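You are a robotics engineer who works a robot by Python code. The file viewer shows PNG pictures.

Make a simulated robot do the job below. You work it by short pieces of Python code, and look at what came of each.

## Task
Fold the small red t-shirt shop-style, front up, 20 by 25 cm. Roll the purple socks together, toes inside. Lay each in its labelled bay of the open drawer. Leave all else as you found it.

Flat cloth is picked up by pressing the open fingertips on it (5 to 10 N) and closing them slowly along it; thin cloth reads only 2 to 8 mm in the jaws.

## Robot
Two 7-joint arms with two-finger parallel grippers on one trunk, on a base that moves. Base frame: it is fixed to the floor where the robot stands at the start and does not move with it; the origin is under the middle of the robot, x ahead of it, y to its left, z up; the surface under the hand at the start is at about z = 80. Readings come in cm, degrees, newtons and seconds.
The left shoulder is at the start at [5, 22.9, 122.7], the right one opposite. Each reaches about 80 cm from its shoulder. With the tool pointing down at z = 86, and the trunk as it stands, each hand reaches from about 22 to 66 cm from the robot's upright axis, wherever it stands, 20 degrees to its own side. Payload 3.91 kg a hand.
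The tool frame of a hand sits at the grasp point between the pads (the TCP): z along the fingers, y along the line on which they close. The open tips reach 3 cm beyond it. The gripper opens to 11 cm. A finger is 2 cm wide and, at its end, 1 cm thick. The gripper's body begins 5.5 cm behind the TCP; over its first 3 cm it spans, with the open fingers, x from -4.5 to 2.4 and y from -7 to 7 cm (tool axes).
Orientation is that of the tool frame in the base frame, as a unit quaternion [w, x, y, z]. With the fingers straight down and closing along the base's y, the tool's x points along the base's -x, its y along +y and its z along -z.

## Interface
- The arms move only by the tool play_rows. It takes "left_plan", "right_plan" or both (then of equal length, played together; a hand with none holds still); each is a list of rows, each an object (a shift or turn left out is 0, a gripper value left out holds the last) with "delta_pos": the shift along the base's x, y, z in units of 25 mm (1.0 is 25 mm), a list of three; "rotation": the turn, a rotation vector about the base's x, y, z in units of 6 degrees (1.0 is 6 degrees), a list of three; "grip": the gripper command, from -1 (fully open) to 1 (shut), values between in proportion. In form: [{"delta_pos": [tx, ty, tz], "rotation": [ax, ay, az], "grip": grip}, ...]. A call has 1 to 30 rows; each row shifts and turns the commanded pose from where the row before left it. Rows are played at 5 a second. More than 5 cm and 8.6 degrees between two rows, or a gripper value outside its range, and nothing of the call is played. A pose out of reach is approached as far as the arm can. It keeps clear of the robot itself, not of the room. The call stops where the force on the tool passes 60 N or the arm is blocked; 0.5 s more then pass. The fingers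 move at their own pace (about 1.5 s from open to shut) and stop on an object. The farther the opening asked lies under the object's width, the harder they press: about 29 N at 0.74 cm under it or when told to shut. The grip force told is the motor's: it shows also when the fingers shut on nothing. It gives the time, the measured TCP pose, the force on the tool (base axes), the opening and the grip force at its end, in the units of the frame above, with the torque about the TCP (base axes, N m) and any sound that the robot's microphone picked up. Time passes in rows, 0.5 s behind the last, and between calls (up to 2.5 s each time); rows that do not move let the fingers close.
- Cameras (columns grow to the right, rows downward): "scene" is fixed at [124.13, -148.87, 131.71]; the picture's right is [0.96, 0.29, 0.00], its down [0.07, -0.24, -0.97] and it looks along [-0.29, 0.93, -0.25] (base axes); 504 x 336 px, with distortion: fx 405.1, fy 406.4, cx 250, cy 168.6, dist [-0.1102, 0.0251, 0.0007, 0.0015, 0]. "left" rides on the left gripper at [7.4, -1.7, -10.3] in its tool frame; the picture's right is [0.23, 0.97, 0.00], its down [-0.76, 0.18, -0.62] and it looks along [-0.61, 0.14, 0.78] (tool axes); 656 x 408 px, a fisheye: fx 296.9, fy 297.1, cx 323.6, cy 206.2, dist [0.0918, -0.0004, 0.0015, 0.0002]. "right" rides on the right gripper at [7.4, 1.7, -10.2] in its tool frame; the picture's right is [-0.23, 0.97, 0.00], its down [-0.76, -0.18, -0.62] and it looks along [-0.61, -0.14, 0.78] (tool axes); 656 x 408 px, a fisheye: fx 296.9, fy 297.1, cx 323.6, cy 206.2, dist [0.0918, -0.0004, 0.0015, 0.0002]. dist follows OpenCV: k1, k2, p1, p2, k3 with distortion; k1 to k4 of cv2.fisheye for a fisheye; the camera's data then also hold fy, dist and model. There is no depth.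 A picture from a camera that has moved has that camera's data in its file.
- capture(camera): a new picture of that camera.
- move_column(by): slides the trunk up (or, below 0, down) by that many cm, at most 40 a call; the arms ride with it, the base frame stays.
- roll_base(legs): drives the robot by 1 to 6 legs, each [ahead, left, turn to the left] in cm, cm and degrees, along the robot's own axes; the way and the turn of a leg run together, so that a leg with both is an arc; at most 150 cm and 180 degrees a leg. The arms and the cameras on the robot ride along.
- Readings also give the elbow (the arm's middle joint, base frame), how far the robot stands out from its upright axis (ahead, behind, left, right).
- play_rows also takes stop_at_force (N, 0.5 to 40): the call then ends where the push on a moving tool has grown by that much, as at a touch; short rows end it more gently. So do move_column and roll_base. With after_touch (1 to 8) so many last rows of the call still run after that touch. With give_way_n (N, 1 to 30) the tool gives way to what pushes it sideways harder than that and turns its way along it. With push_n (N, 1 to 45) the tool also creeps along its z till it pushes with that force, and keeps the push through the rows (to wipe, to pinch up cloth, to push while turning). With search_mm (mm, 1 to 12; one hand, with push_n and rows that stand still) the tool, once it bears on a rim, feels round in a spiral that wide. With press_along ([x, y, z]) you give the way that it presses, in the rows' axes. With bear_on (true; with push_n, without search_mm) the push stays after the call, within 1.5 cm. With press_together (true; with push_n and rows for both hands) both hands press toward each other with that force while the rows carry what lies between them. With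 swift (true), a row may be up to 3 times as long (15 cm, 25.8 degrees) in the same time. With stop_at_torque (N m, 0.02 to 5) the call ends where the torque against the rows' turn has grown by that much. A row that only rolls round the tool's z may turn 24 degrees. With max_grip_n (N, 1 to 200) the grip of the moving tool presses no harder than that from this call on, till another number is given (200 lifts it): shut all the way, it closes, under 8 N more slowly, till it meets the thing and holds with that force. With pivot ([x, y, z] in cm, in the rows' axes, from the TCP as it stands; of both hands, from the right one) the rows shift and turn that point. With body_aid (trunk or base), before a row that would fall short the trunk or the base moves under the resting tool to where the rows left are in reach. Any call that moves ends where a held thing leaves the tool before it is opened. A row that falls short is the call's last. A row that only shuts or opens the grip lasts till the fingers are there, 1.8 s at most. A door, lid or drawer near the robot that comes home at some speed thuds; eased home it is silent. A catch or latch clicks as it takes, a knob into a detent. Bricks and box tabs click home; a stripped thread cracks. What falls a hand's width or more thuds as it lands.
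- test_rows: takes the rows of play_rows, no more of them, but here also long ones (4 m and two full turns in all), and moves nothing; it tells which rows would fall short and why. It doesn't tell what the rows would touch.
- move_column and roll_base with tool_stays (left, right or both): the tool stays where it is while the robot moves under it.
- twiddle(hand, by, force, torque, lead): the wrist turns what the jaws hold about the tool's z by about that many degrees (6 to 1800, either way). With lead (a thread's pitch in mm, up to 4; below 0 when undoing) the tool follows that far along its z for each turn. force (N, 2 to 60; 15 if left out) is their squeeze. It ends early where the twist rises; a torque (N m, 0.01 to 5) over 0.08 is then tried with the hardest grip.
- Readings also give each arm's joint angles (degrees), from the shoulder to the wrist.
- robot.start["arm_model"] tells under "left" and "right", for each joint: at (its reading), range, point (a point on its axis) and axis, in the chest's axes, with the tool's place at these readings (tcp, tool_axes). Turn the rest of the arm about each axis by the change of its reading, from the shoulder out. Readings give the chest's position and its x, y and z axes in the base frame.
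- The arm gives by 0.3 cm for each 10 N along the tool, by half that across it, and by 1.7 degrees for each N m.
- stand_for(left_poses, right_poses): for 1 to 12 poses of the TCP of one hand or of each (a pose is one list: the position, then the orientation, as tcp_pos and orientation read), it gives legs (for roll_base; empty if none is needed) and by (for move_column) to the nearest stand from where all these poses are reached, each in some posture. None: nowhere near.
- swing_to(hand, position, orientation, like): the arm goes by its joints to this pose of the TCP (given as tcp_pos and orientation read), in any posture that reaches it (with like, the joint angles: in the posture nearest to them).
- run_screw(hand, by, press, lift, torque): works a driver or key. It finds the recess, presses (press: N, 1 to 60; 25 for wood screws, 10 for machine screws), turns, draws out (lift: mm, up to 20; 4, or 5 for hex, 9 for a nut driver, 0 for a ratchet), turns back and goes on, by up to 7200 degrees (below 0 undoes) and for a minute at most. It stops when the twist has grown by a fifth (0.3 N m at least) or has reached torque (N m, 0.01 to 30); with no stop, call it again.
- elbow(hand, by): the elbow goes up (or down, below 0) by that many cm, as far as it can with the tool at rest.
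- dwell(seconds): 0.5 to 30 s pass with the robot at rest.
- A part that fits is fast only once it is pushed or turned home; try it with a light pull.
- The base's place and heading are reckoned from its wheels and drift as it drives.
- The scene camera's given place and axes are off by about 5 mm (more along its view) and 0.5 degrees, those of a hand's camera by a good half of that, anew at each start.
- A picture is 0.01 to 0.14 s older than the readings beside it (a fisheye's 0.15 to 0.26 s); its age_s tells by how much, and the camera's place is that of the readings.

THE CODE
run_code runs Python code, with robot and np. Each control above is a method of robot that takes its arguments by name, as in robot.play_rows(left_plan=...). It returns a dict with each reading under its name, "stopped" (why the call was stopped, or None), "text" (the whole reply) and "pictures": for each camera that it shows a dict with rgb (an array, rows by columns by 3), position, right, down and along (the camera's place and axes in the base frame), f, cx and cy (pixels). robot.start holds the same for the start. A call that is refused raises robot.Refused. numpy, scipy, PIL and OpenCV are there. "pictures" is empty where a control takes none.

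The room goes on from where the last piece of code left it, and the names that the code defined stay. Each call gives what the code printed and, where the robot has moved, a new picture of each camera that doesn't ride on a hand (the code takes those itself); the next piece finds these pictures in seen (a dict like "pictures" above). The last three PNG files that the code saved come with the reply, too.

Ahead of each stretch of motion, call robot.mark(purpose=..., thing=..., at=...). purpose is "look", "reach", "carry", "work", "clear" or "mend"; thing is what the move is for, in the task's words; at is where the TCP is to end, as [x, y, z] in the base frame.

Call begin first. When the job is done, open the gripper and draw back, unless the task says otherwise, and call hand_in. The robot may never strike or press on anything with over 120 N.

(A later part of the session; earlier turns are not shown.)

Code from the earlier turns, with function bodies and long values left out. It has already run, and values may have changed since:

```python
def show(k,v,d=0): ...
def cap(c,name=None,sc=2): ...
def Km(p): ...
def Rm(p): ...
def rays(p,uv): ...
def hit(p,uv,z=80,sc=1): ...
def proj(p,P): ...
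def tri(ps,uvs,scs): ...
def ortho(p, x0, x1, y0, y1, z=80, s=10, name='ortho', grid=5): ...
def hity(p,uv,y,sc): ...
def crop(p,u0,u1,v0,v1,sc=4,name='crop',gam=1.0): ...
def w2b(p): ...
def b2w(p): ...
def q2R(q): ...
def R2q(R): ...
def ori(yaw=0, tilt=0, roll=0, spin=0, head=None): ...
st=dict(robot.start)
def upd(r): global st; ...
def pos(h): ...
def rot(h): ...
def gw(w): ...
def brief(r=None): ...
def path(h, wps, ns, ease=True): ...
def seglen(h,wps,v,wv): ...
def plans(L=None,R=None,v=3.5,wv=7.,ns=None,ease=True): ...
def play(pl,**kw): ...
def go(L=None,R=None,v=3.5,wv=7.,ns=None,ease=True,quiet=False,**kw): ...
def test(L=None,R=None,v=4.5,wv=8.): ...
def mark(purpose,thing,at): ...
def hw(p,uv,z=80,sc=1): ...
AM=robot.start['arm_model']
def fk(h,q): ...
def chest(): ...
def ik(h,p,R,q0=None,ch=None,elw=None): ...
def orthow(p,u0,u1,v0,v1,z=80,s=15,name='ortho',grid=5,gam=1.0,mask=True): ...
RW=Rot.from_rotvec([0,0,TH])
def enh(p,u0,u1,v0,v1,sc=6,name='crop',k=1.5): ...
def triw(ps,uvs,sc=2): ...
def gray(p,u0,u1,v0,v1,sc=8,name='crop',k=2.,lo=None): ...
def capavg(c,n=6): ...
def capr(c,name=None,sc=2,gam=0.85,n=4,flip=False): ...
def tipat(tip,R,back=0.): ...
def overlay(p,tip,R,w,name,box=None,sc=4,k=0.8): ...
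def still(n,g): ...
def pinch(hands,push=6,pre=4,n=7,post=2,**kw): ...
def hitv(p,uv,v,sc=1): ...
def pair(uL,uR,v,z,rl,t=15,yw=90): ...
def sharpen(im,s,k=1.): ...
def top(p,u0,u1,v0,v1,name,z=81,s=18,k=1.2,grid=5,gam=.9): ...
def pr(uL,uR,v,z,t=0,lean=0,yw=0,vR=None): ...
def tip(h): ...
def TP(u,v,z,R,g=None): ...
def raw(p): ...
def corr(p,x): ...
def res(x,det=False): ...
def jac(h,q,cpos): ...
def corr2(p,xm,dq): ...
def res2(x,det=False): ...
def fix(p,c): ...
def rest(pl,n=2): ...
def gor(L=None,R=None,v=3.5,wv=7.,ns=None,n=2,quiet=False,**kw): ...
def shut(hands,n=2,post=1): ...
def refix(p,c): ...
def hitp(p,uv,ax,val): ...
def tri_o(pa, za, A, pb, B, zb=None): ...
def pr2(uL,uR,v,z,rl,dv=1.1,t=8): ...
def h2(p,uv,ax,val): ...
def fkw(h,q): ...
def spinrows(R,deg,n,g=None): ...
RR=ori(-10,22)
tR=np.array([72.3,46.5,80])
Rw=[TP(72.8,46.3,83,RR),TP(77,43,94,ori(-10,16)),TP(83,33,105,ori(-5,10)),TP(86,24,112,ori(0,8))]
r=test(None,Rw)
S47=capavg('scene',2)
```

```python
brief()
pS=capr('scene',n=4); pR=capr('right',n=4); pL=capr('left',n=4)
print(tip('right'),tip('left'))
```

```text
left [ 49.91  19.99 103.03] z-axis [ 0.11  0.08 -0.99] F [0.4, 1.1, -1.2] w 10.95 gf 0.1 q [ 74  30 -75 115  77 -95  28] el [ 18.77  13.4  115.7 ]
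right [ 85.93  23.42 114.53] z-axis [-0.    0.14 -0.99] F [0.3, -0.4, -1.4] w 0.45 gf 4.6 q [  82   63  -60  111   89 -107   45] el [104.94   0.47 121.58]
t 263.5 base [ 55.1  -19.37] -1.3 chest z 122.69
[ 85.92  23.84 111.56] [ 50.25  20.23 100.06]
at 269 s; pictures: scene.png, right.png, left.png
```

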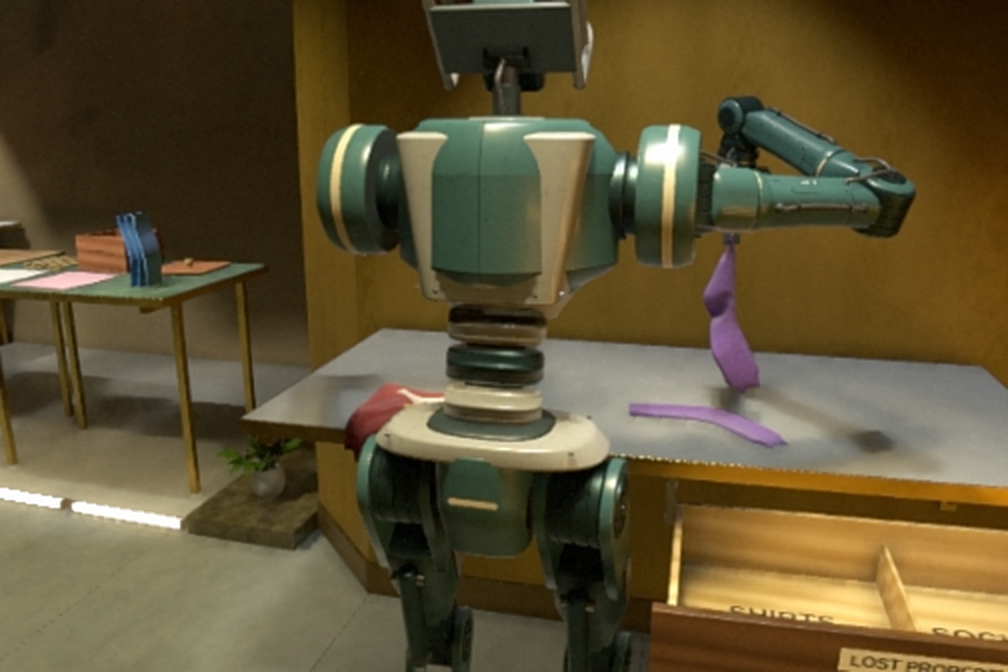

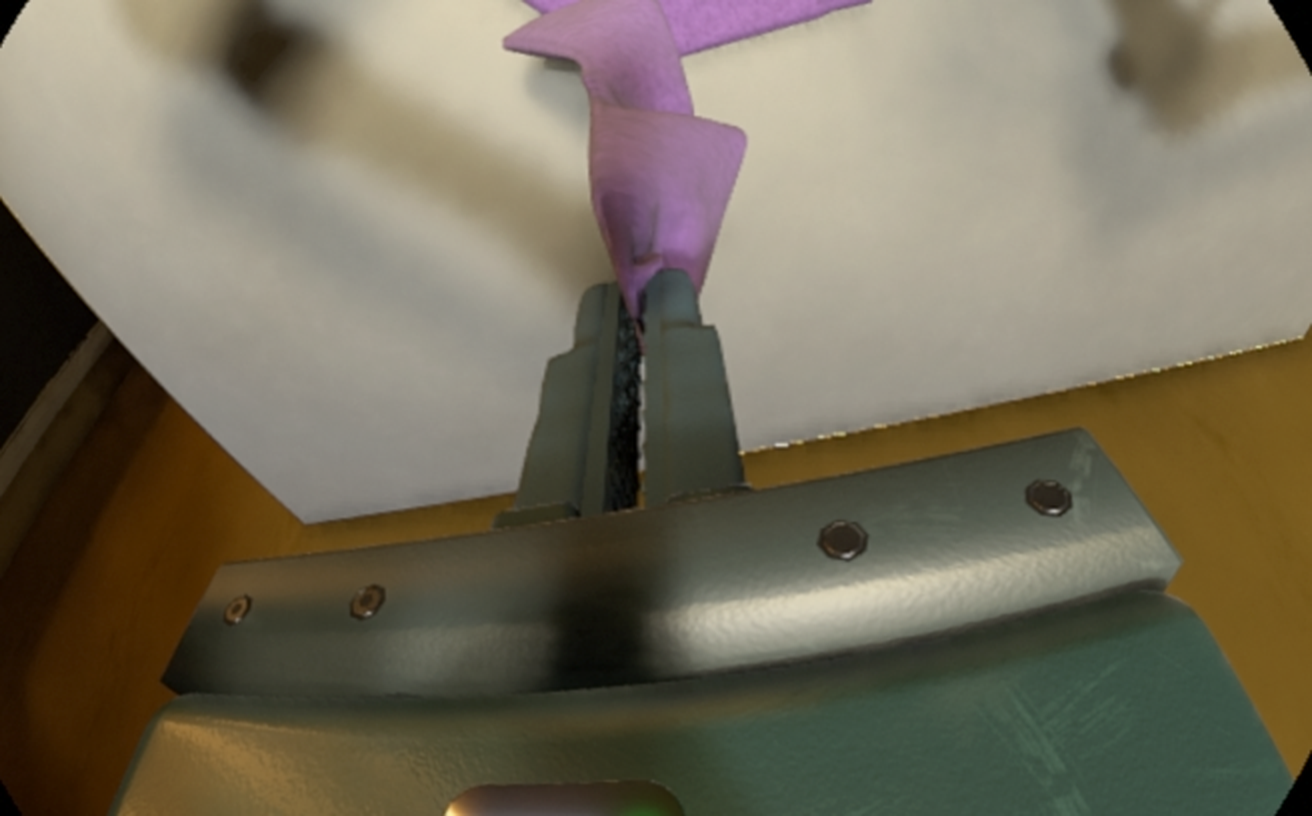

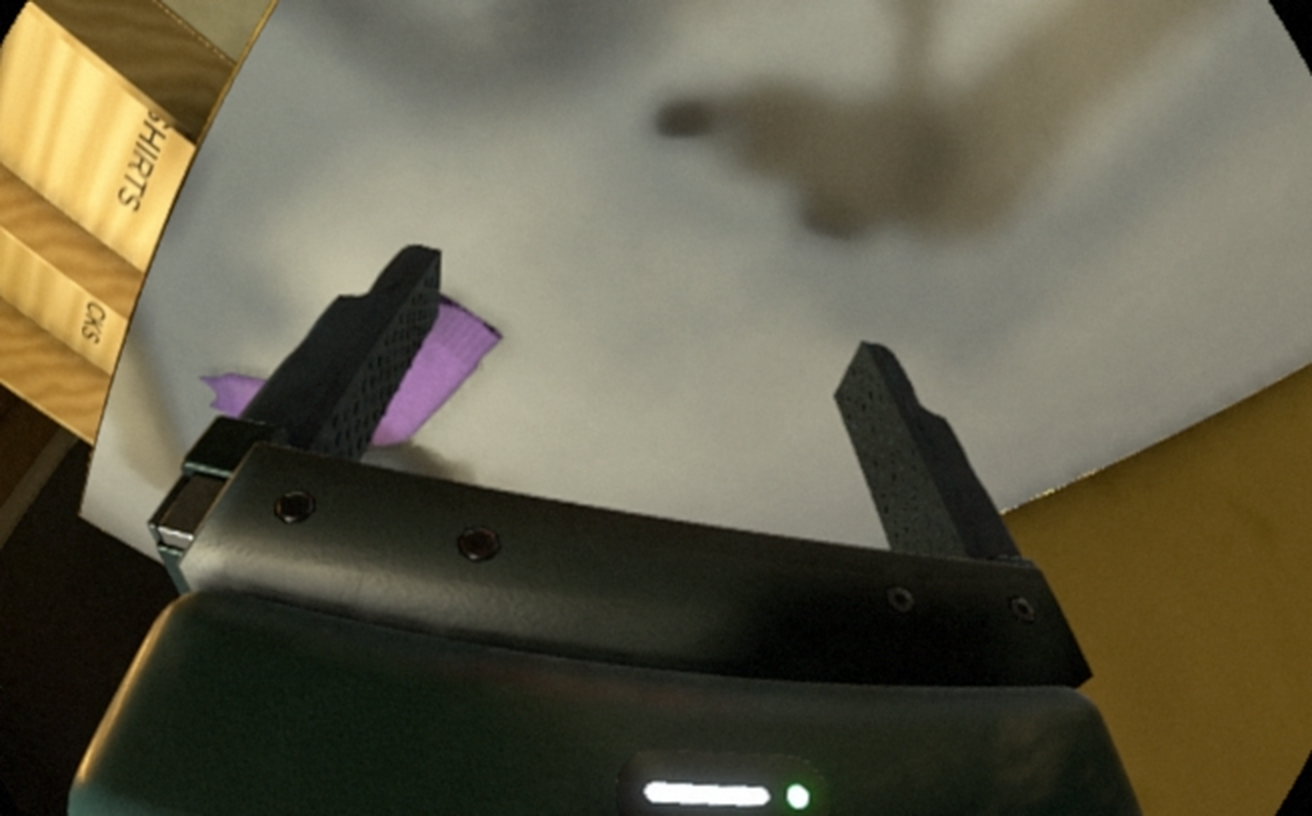

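```python
pS=capavg('scene',10)
enh(pS,300,420,105,235,sc=8,name='crop')
enh(pR,230,400,0,170,sc=6,name='crop2')
print(b2w(pS['position']), RW.inv().apply(pS['along']))
print(triw([pS,pR],[(760,386),(503,42)]))
print(triw([pS,pR],[(704,298),(746,133)]))
```

```text
[  80.47 -122.76  131.71] [-0.24  0.94 -0.25]
(array([92.26, 20.27, 87.69]), [array([ 1., -1.]), array([ 3., -2.])])
(array([ 81.51,  23.45, 102.31]), [array([ 1., -0.]), array([ 5., -1.])])
at 269 s; pictures: crop.png, crop2.png
```

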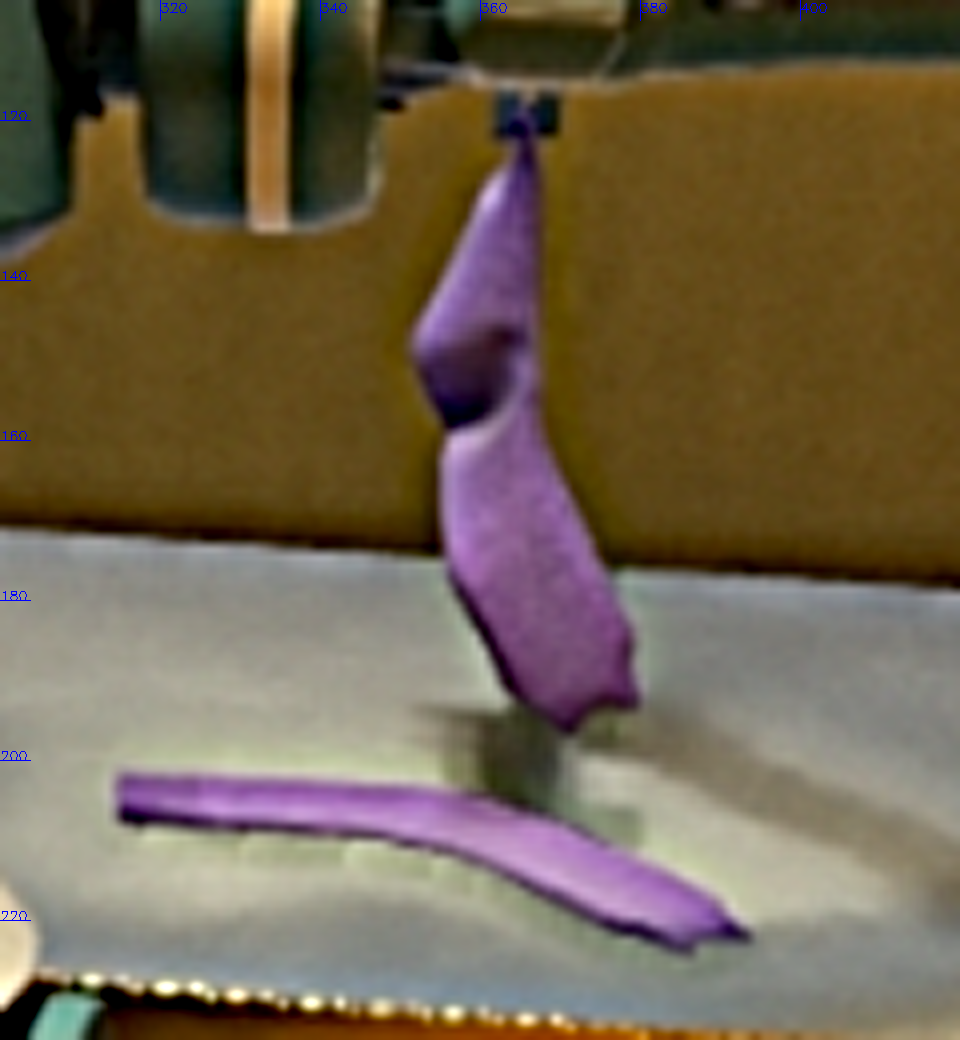

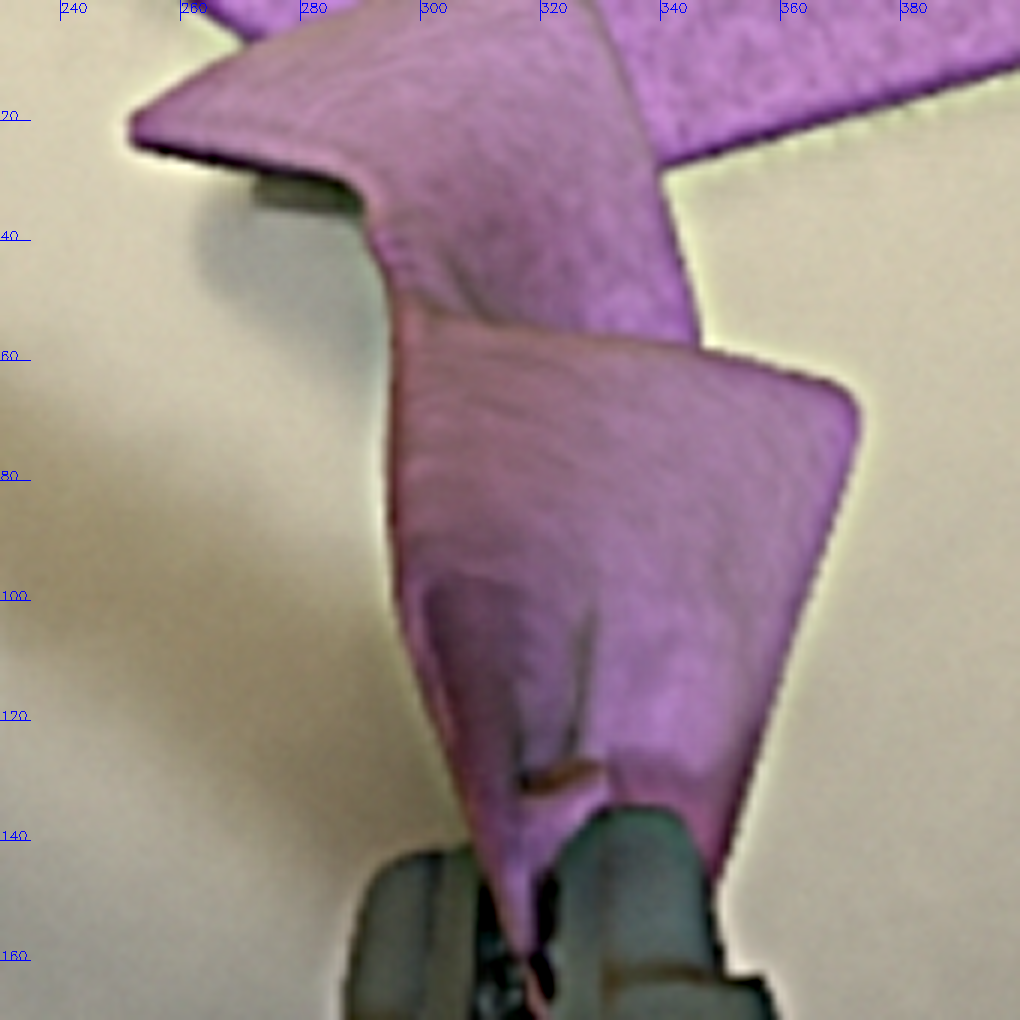

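```python
print(AM['left']['range'],AM['right']['range'],st['trunk travel left (down, up)'])
print(triw([pS,pR],[(368*2,160*2),(291*2,33*2)]))
for uv in [(346,58),(338,25),(329,0),(292,0)]:
    print(uv,[hw(pR,uv,z)[0].round(1) if np.ndim(hw(pR,uv,z))>1 else hw(pR,uv,z).round(1) for z in (97,93,90,87)])
for uv in [(356,162),(356,175),(363,190),(371,196),(380,193),(379,184)]:
    print(uv,hitp(pS,uv,1,19).round(1))
for q in ([25,55,-60,100,0,0,0],[35,40,-60,90,0,0,0],[30,30,-50,85,0,0,0],[20,35,-45,85,0,0,0],[30,45,-55,80,0,0,0]):
    p,R,e,w=fkw('left',q);z=RW.inv().apply(R.apply([0,0,1]));x=RW.inv().apply(R.apply([1,0,0]))
    print(q,p.round(1),'z',z.round(2),'x',x.round(2),'el',e.round(1))
```

```text
[[-66.0, 170.0], [-23.0, 147.0], [-147.0, 147.0], [2.0, 144.0], [-164.0, 164.0], [-115.0, 115.0], [-172.0, 172.0]] [[-66.0, 170.0], [-23.0, 147.0], [-147.0, 147.0], [2.0, 144.0], [-164.0, 164.0], [-115.0, 115.0], [-172.0, 172.0]] [-44.8, 5.5]
(array([87.08, 20.34, 99.35]), [array([-0., -1.]), array([ 1., -1.])])
(346, 58) [array([83.3, 24.2, 97. ]), array([83.2, 25.6, 93. ]), array([83.2, 26.7, 90. ]), array([83.1, 27.7, 87. ])]
(338, 25) [array([83.4, 21.2, 97. ]), array([83.3, 22.1, 93. ]), array([83.3, 22.8, 90. ]), array([83.2, 23.5, 87. ])]
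(329, 0) [array([83.7, 19. , 97. ]), array([83.6, 19.6, 93. ]), array([83.6, 20. , 90. ]), array([83.5, 20.5, 87. ])]
(292, 0) [array([86.6, 18.3, 97. ]), array([86.9, 18.7, 93. ]), array([87.2, 19.1, 90. ]), array([87.5, 19.5, 87. ])]
(356, 162) [[83.  19.  98.6]]
(356, 175) [[83.3 19.  93.9]]
(363, 190) [[86.1 19.  88.6]]
(371, 196) [[89.  19.  86.6]]
(380, 193) [[92.  19.  87.9]]
(379, 184) [[91.4 19.  91.2]]
[25, 55, -60, 100, 0, 0, 0] [37.9 30.  88.1] z [ 0.64  0.69 -0.34] x [-0.71  0.38 -0.59] el [  7.8  -4.4 105.7]
[35, 40, -60, 90, 0, 0, 0] [45.6 37.6 93.3] z [ 0.68  0.72 -0.17] x [-0.63  0.45 -0.63] el [ 13.7   1.5 102.9]
[30, 30, -50, 85, 0, 0, 0] [48.  39.9 94.2] z [ 0.63  0.77 -0.08] x [-0.55  0.38 -0.75] el [18.1  1.3 99.4]
[20, 35, -45, 85, 0, 0, 0] [40.9 37.1 86.9] z [ 0.54  0.81 -0.21] x [-0.62  0.22 -0.75] el [15.6 -3.3 98.5]
[30, 45, -55, 80, 0, 0, 0] [32.6 40.  86.6] z [ 0.46  0.83 -0.32] x [-0.79  0.23 -0.57] el [ 11.5  -1.  103.3]
at 269 s; pictures: none, as the robot has not moved
```

```python
W1=TP(100.9,13.2,107.3,ori(-102,8))
W2=TP(84,20.5,94,ori(-25,8));W3=TP(70.8,21.2,82,ori(3,0))
r=test(R=[W1,W2,W3])
if 'every row' in r['text']:
    mark('carry','purple sock onto the other sock',W1[0])
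    gor(R=[W1],v=2.5,wv=6.5,n=4)
    pS=capavg('scene',8);pR=capr('right',n=3)
    enh(pS,300,430,105,235,sc=8,name='crop')
```

```text
every row is in reach
left [ 49.92  19.98 103.02] z-axis [ 0.11  0.08 -0.99] F [0.8, 1.0, -1.3] w 10.95 gf 0.0 q [ 74  30 -75 115  77 -95  28] el [ 18.77  13.4  115.7 ]
right [100.53  13.39 110.24] z-axis [ 0.13 -0.03 -0.99] F [0.3, 0.9, -1.4] w 0.39 gf 3.6 q [  72   90  -60  116   89 -106  126] el [108.93 -13.45 123.2 ]
t 273.4 base [ 55.1  -19.37] -1.3 chest z 122.69
  > right joints allow a turn about the tool's z of: [40.0, -290.0]
at 275 s; pictures: scene, right.png, crop.png
```

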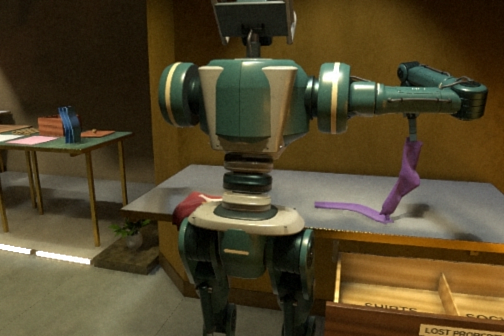

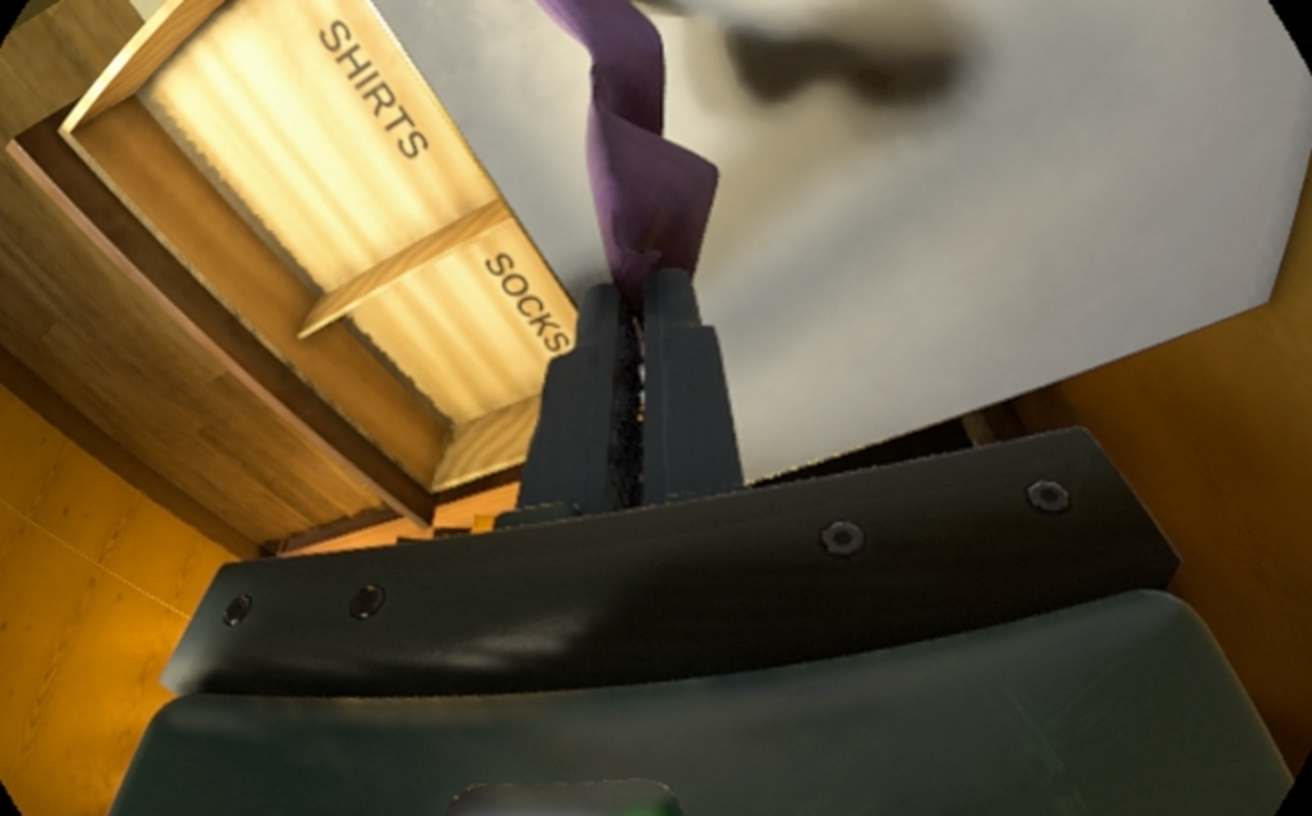

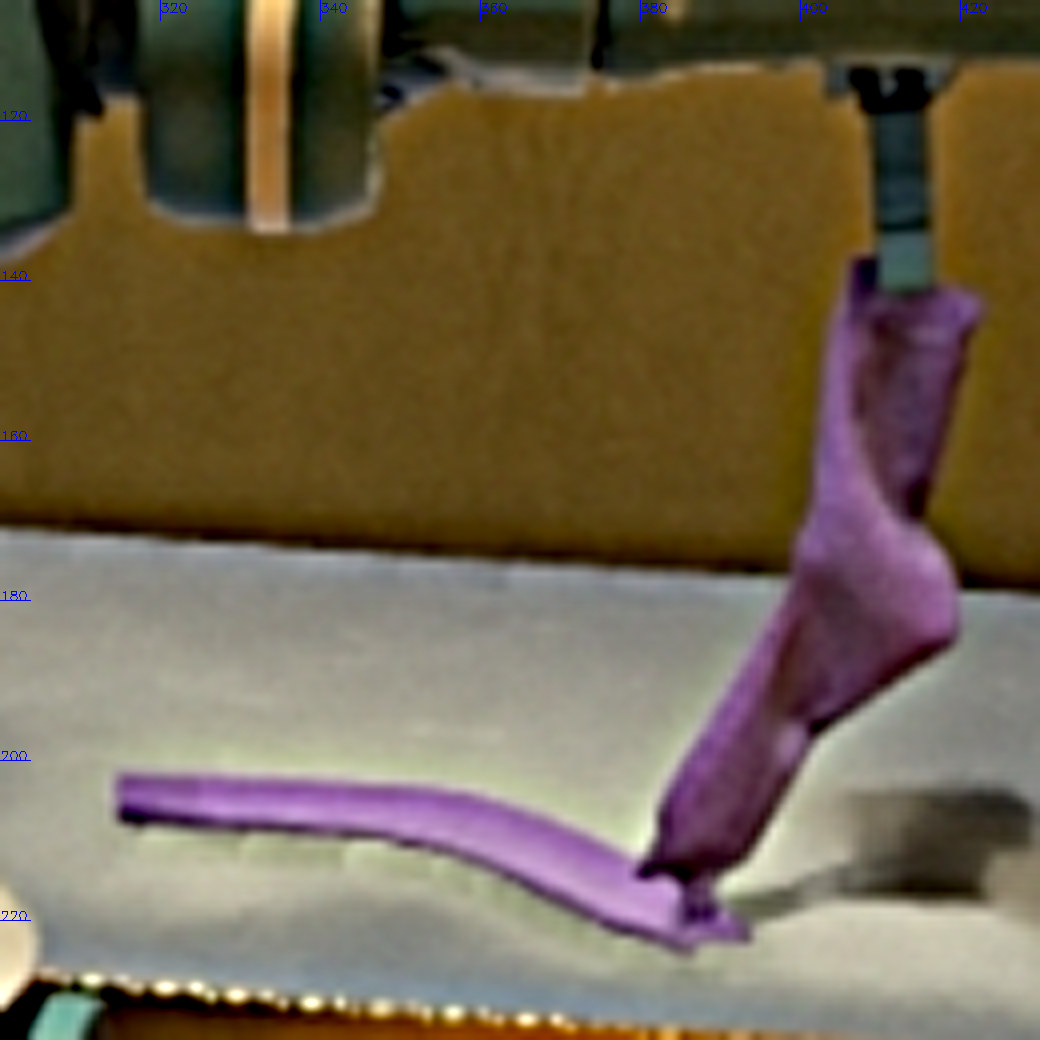

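```python
pL=capavg('left',4)
enh(pL,60,280,120,260,sc=5,name='crop2')
for uv in [(387,220),(380,214),(393,213),(400,175),(420,183),(413,141),(393,222),(386,224)]:
    print(uv,hitp(pS,uv,1,8).round(1),hitp(pS,uv,1,12).round(1))
```

```text
(387, 220) [[94.1  8.  82.2]] [[94.6 12.  80.7]]
(380, 214) [[91.7  8.  84.1]] [[92.1 12.  82.7]]
(393, 213) [[95.8  8.  84.8]] [[96.3 12.  83.4]]
(400, 175) [[96.9  8.  97.8]] [[97.4 12.  96.7]]
(420, 183) [[103.2   8.   95.6]] [[103.9  12.   94.5]]
(413, 141) [[ 99.8   8.  108.9]] [[100.4  12.  108.2]]
(393, 222) [[96.1  8.  81.7]] [[96.6 12.  80.2]]
(386, 224) [[94.   8.  80.8]] [[94.4 12.  79.3]]
at 275 s; pictures: crop2.png
```

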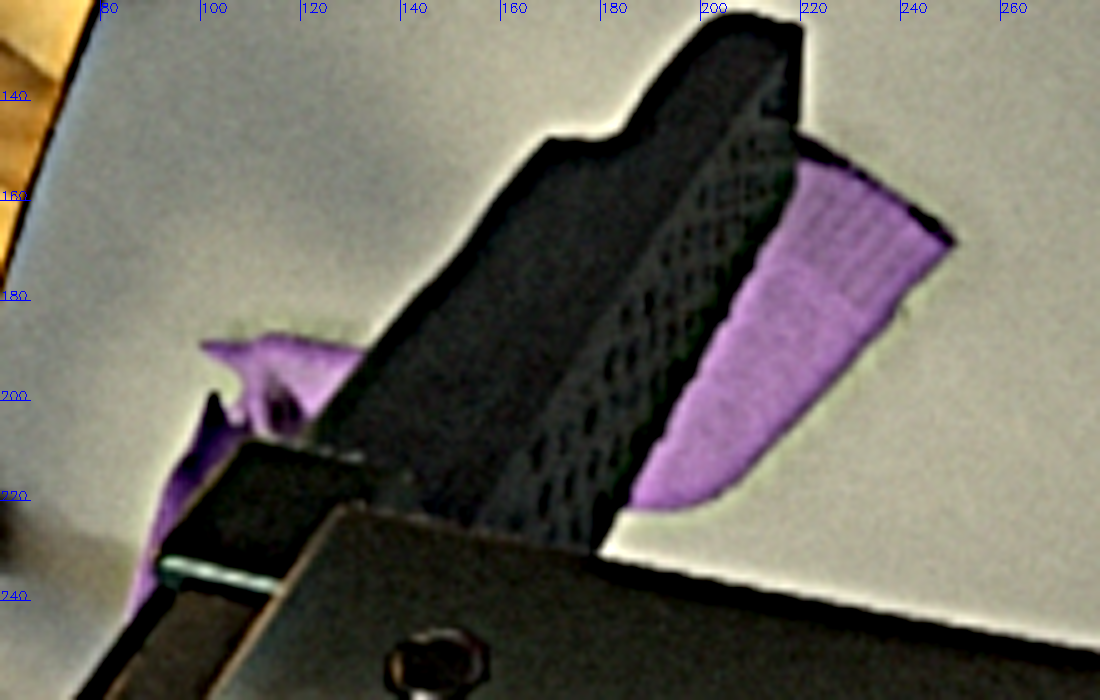

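```python
Wa=TP(95.5,14.5,106.3,ori(-97,26));Wb=TP(89.5,17.5,102.0,ori(-75,26))
r=test(R=[Wa,Wb])
if 'every row' in r['text']:
    mark('carry','purple sock onto the other sock',Wb[0])
    gor(R=[Wa,Wb],v=1.5,wv=4.5,n=2)
    pS=capavg('scene',8);pR=capr('right',n=3)
    enh(pS,300,430,105,235,sc=8,name='crop')
```

```text
every row is in reach
left [ 49.95  19.95 103.02] z-axis [ 0.11  0.08 -0.99] F [0.4, 1.1, -1.4] w 10.95 gf 0.0 q [ 74  30 -75 115  77 -95  28] el [ 18.78  13.29 115.8 ]
right [ 88.17  17.13 104.74] z-axis [ 0.42  0.11 -0.9 ] F [-0.6, 0.4, -1.1] w 0.39 gf 3.5 q [  90   66  -92  129   70 -107  135] el [105.65  -0.88 122.71]
t 277.2 base [ 55.1  -19.37] -1.3 chest z 122.83
  > right joints allow a turn about the tool's z of: [40.0, -310.0]
at 278 s; pictures: scene, right.png, crop.png
```

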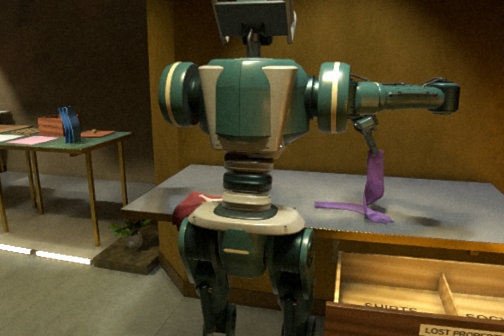

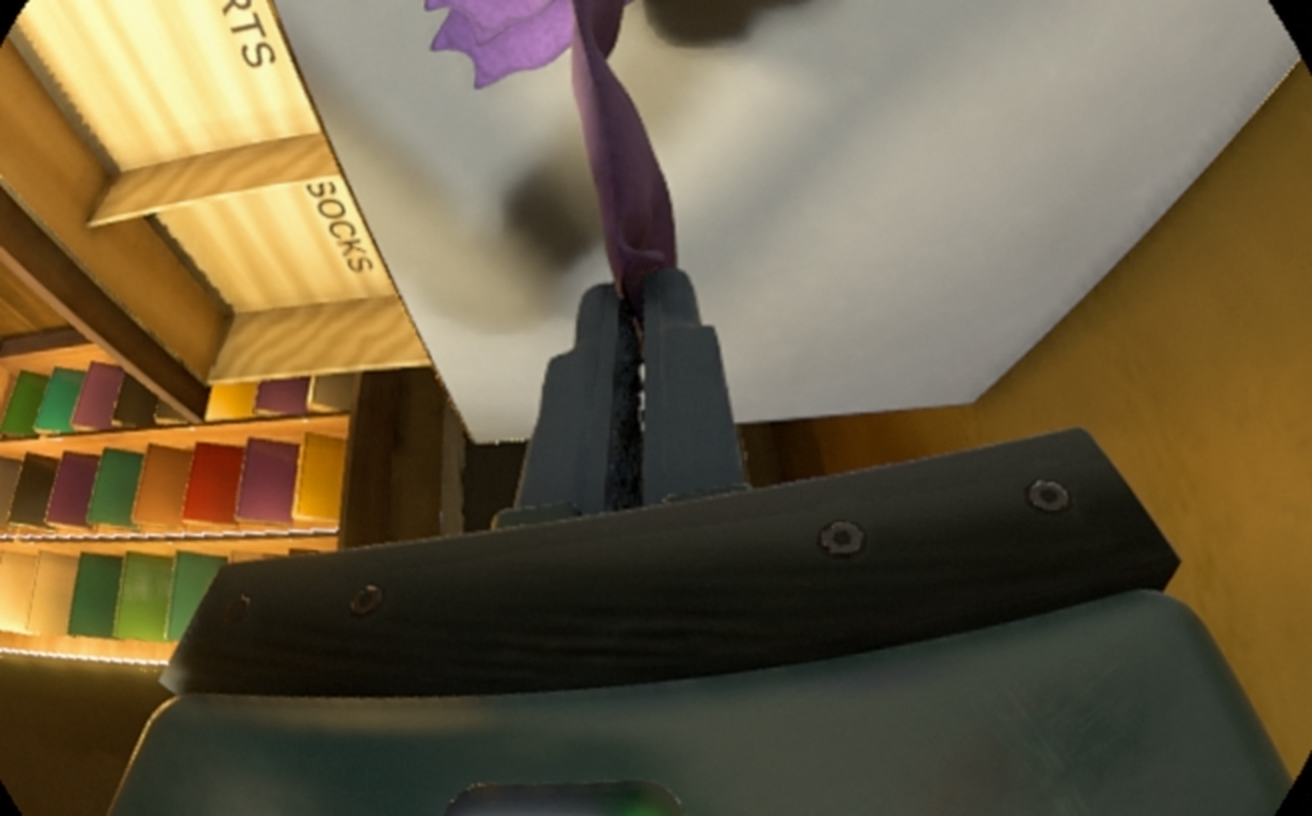

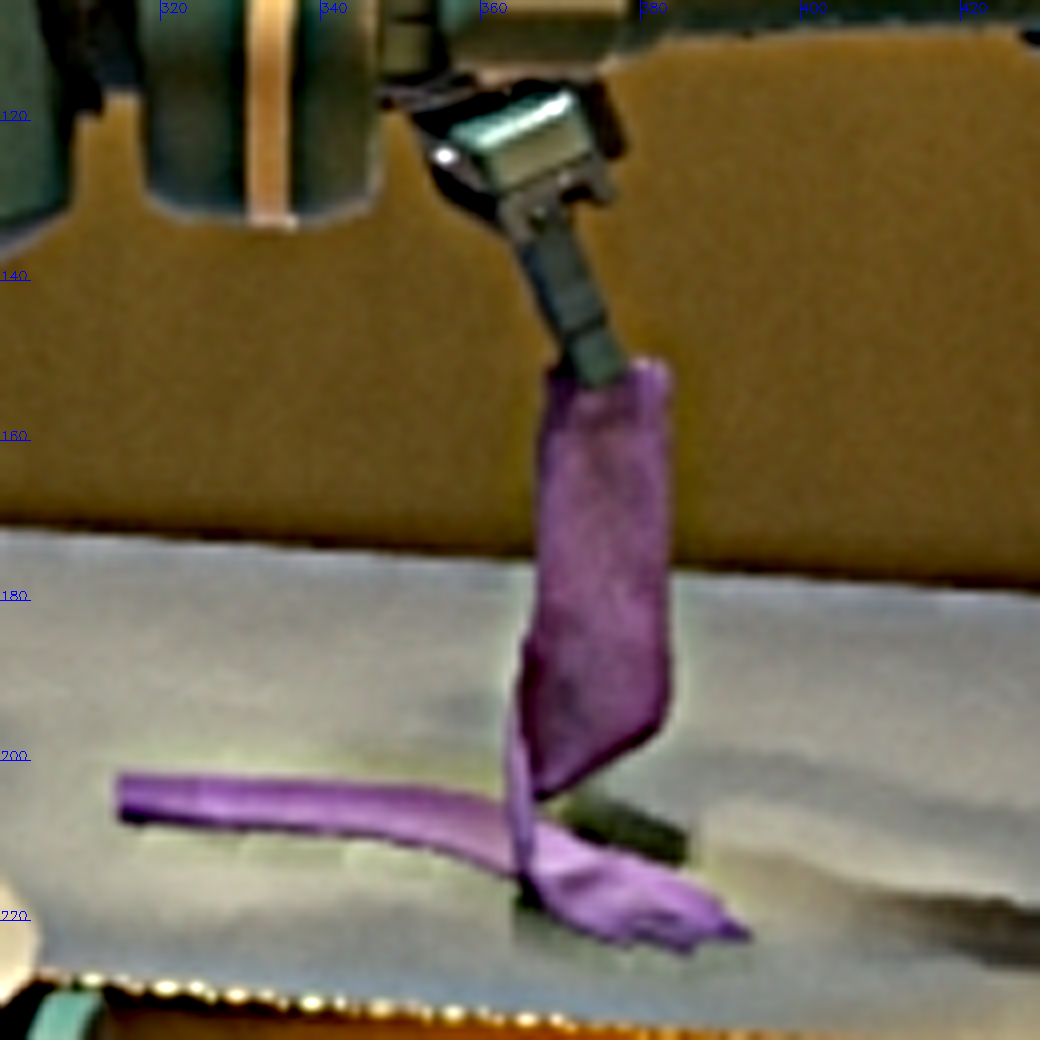

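```python
enh(pR,195,335,0,60,sc=8,name='crop2')
for uv in [(238,44),(215,24),(238,21),(212,4)]:
    print(uv,hw(pR,uv,80.6).round(1))
top(pR,82,104,0,24,'top',z=80.8,s=30,grid=2)
```

```text
(238, 44) [[96.6 10.4 80.6]]
(215, 24) [[93.8  8.4 80.6]]
(238, 21) [[93.8 10.9 80.6]]
(212, 4) [[91.5  8.6 80.6]]
at 278 s; pictures: crop2.png, top.png
```

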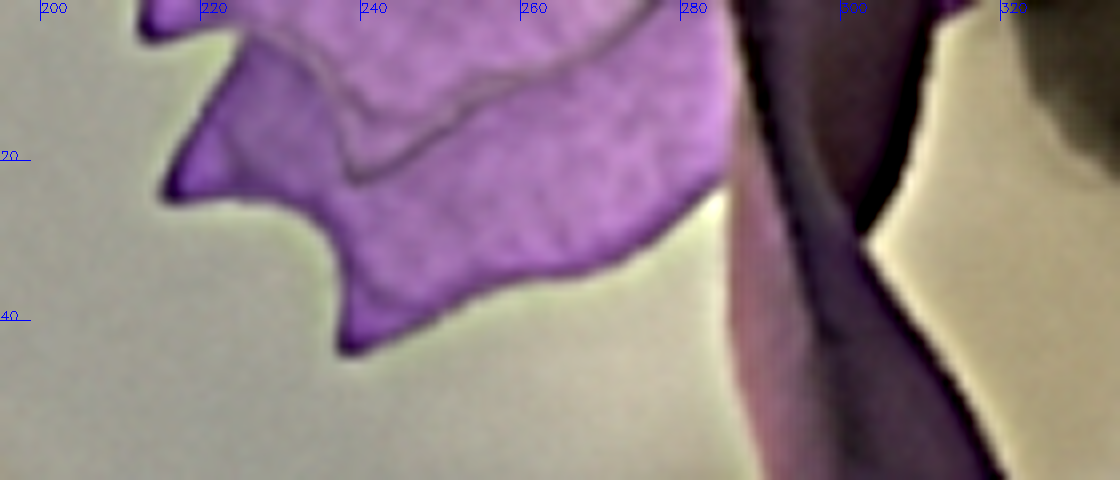

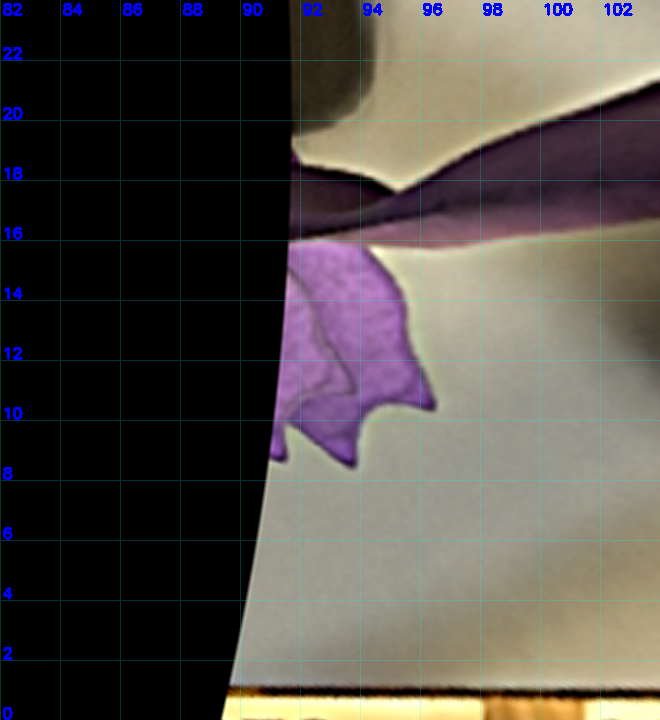

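```python
W2=TP(82.0,21.8,94.3,ori(-25,12));W3=TP(71.5,21.8,84.5,ori(3,0))
r=test(R=[W2,W3])
if 'every row' in r['text']:
    mark('carry','purple sock onto the other sock',W3[0])
    gor(R=[W2,W3],v=1.8,wv=6,n=2)
    pS=capavg('scene',8);pR=capr('right',n=3);pL=capavg('left',3)
    enh(pS,290,420,150,235,sc=8,name='crop')
    enh(pL,60,300,100,260,sc=4,name='crop2')
```

```text
every row is in reach
left [ 49.94  19.96 103.01] z-axis [ 0.11  0.08 -0.99] F [0.9, 1.2, -1.2] w 10.95 gf 0.0 q [ 74  30 -75 115  77 -96  28] el [ 18.88  13.39 115.7 ]
right [71.66 21.83 87.45] z-axis [-0.  0. -1.] F [1.2, -1.0, -1.8] w 0.39 gf 3.4 q [  75   41 -102  105   73  -72   64] el [ 97.05   8.8  116.01]
t 282.2 base [ 55.1  -19.37] -1.3 chest z 122.77
  > right joints allow a turn about the tool's z of: [110.0, -240.0]
at 282 s; pictures: scene, right.png, crop.png, crop2.png
```

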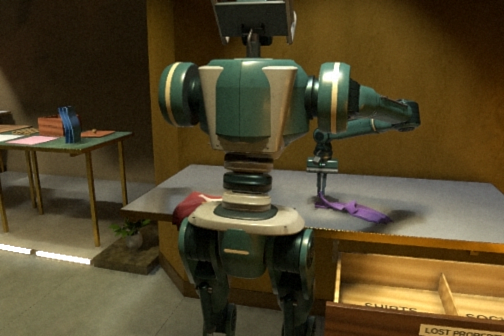

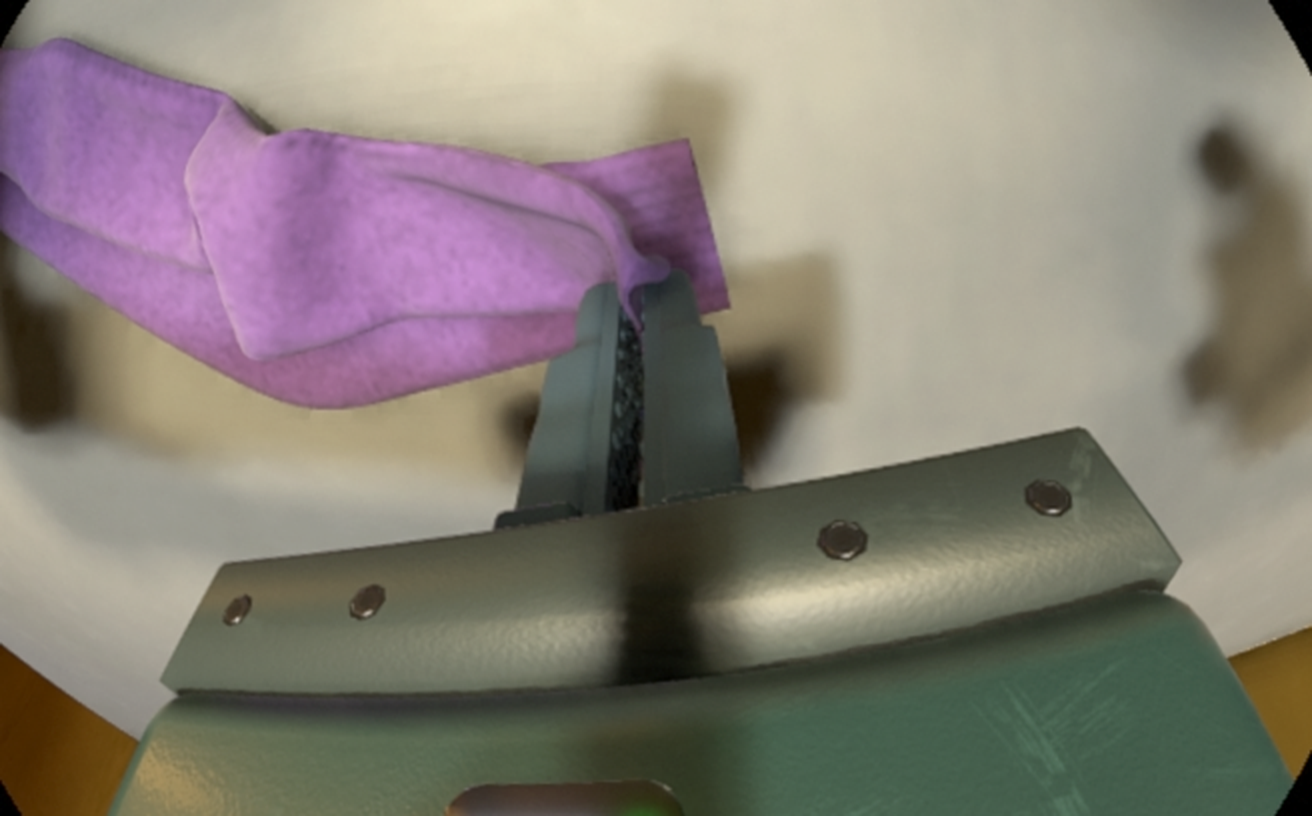

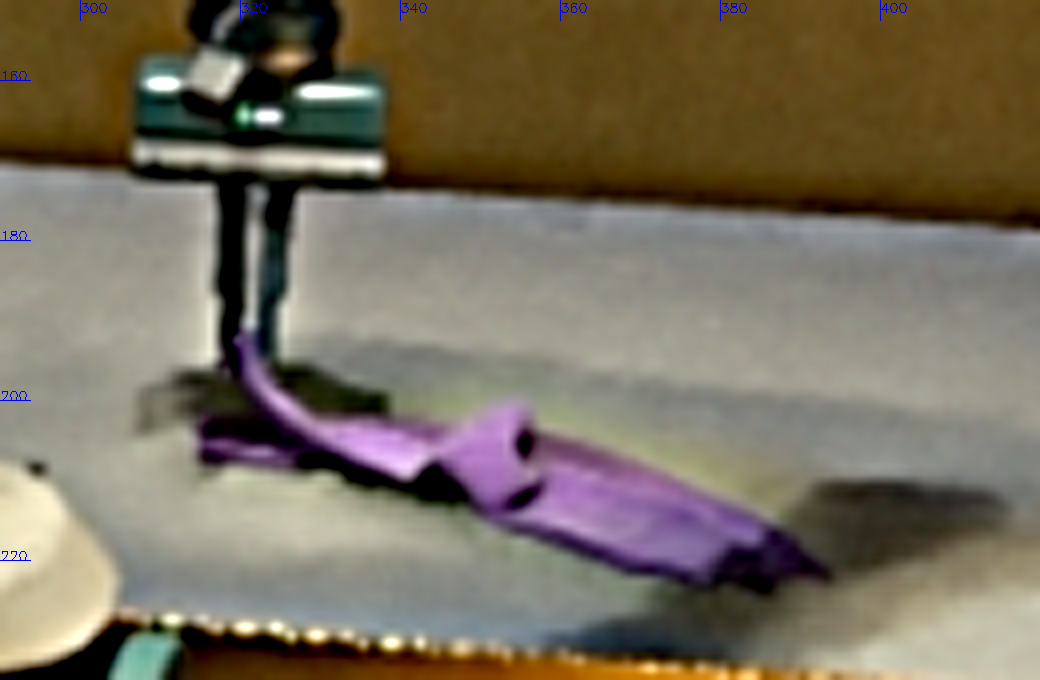

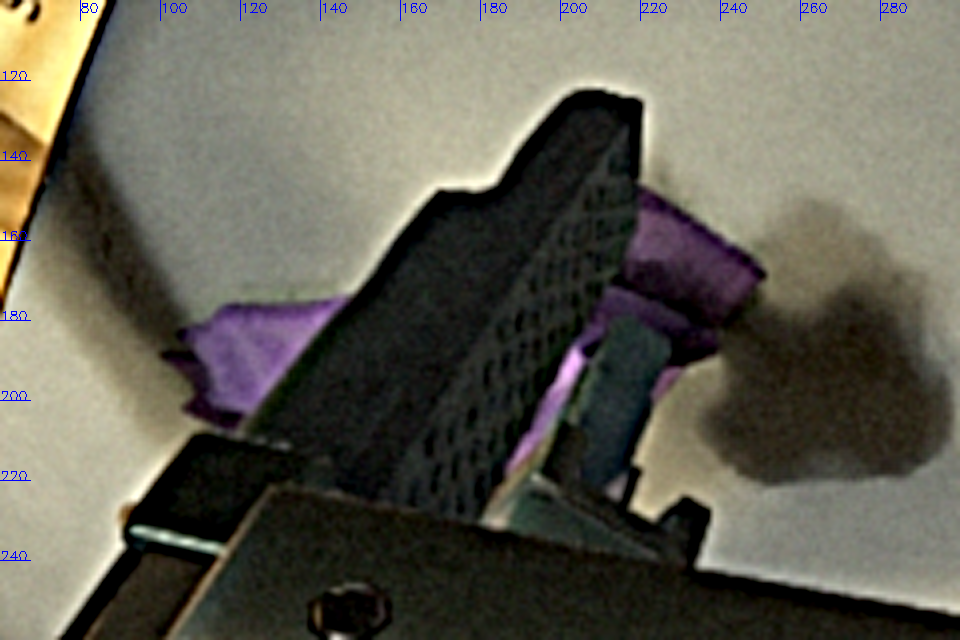

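```python
top(pR,62,100,4,32,'top',z=81,s=28,grid=2)
```

```text
at 282 s; pictures: top.png
```

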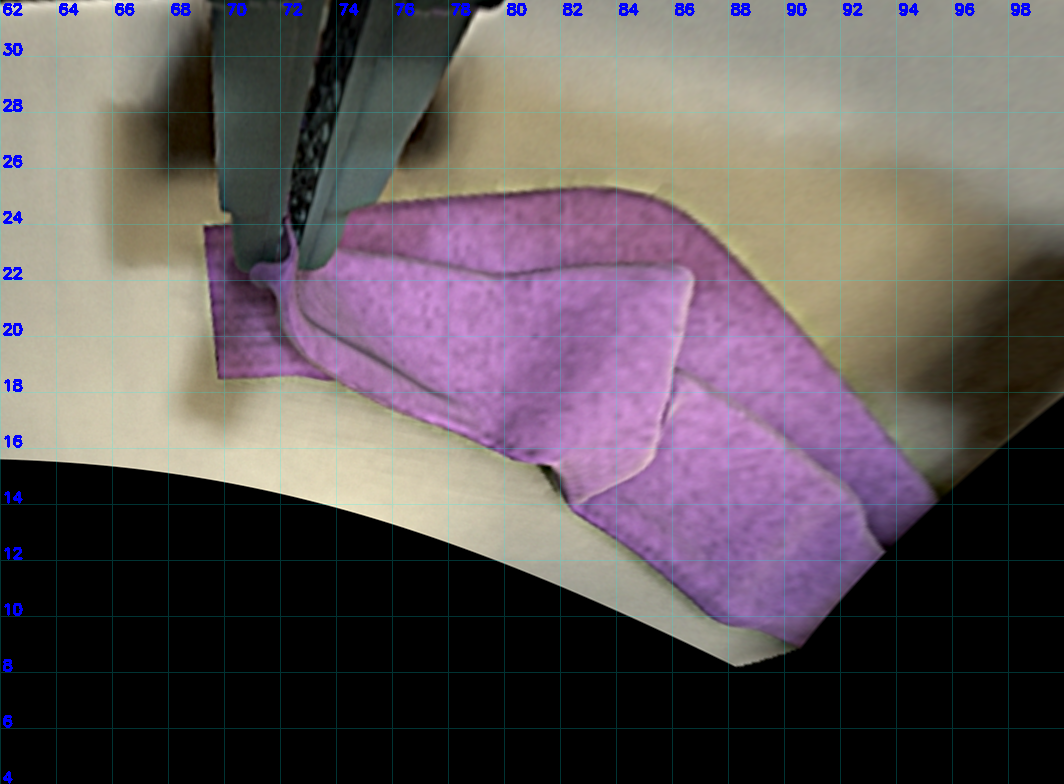

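```python
R0=ori(3,0)
Wa=TP(70.0,21.2,82.3,R0);Wb=TP(69.9,21.1,81.6,R0,gw(4.8))
mark('carry','purple sock onto the other sock',Wb[0])
gor(R=[Wa,Wb],ns=[3,5],n=2)
pR=capr('right',n=3);pS=capavg('scene',8)
enh(pS,290,420,150,235,sc=8,name='crop')
top(pR,60,100,4,32,'top',z=80.8,s=28,grid=2)
```

```text
left [ 49.94  19.95 103.02] z-axis [ 0.11  0.08 -0.99] F [0.7, 1.2, -1.6] w 10.95 gf 0.1 q [ 74  30 -75 115  77 -96  28] el [ 18.88  13.39 115.7 ]
right [69.83 21.04 84.61] z-axis [-0.  0. -1.] F [1.0, -0.9, -1.8] w 4.83 gf 0.0 q [  72   37 -103  103   70  -71   66] el [ 95.48   9.39 114.19]
t 284.4 base [ 55.1  -19.37] -1.3 chest z 122.77
  > right joints allow a turn about the tool's z of: [110.0, -240.0]
at 284 s; pictures: scene, right.png, crop.png, top.png
```

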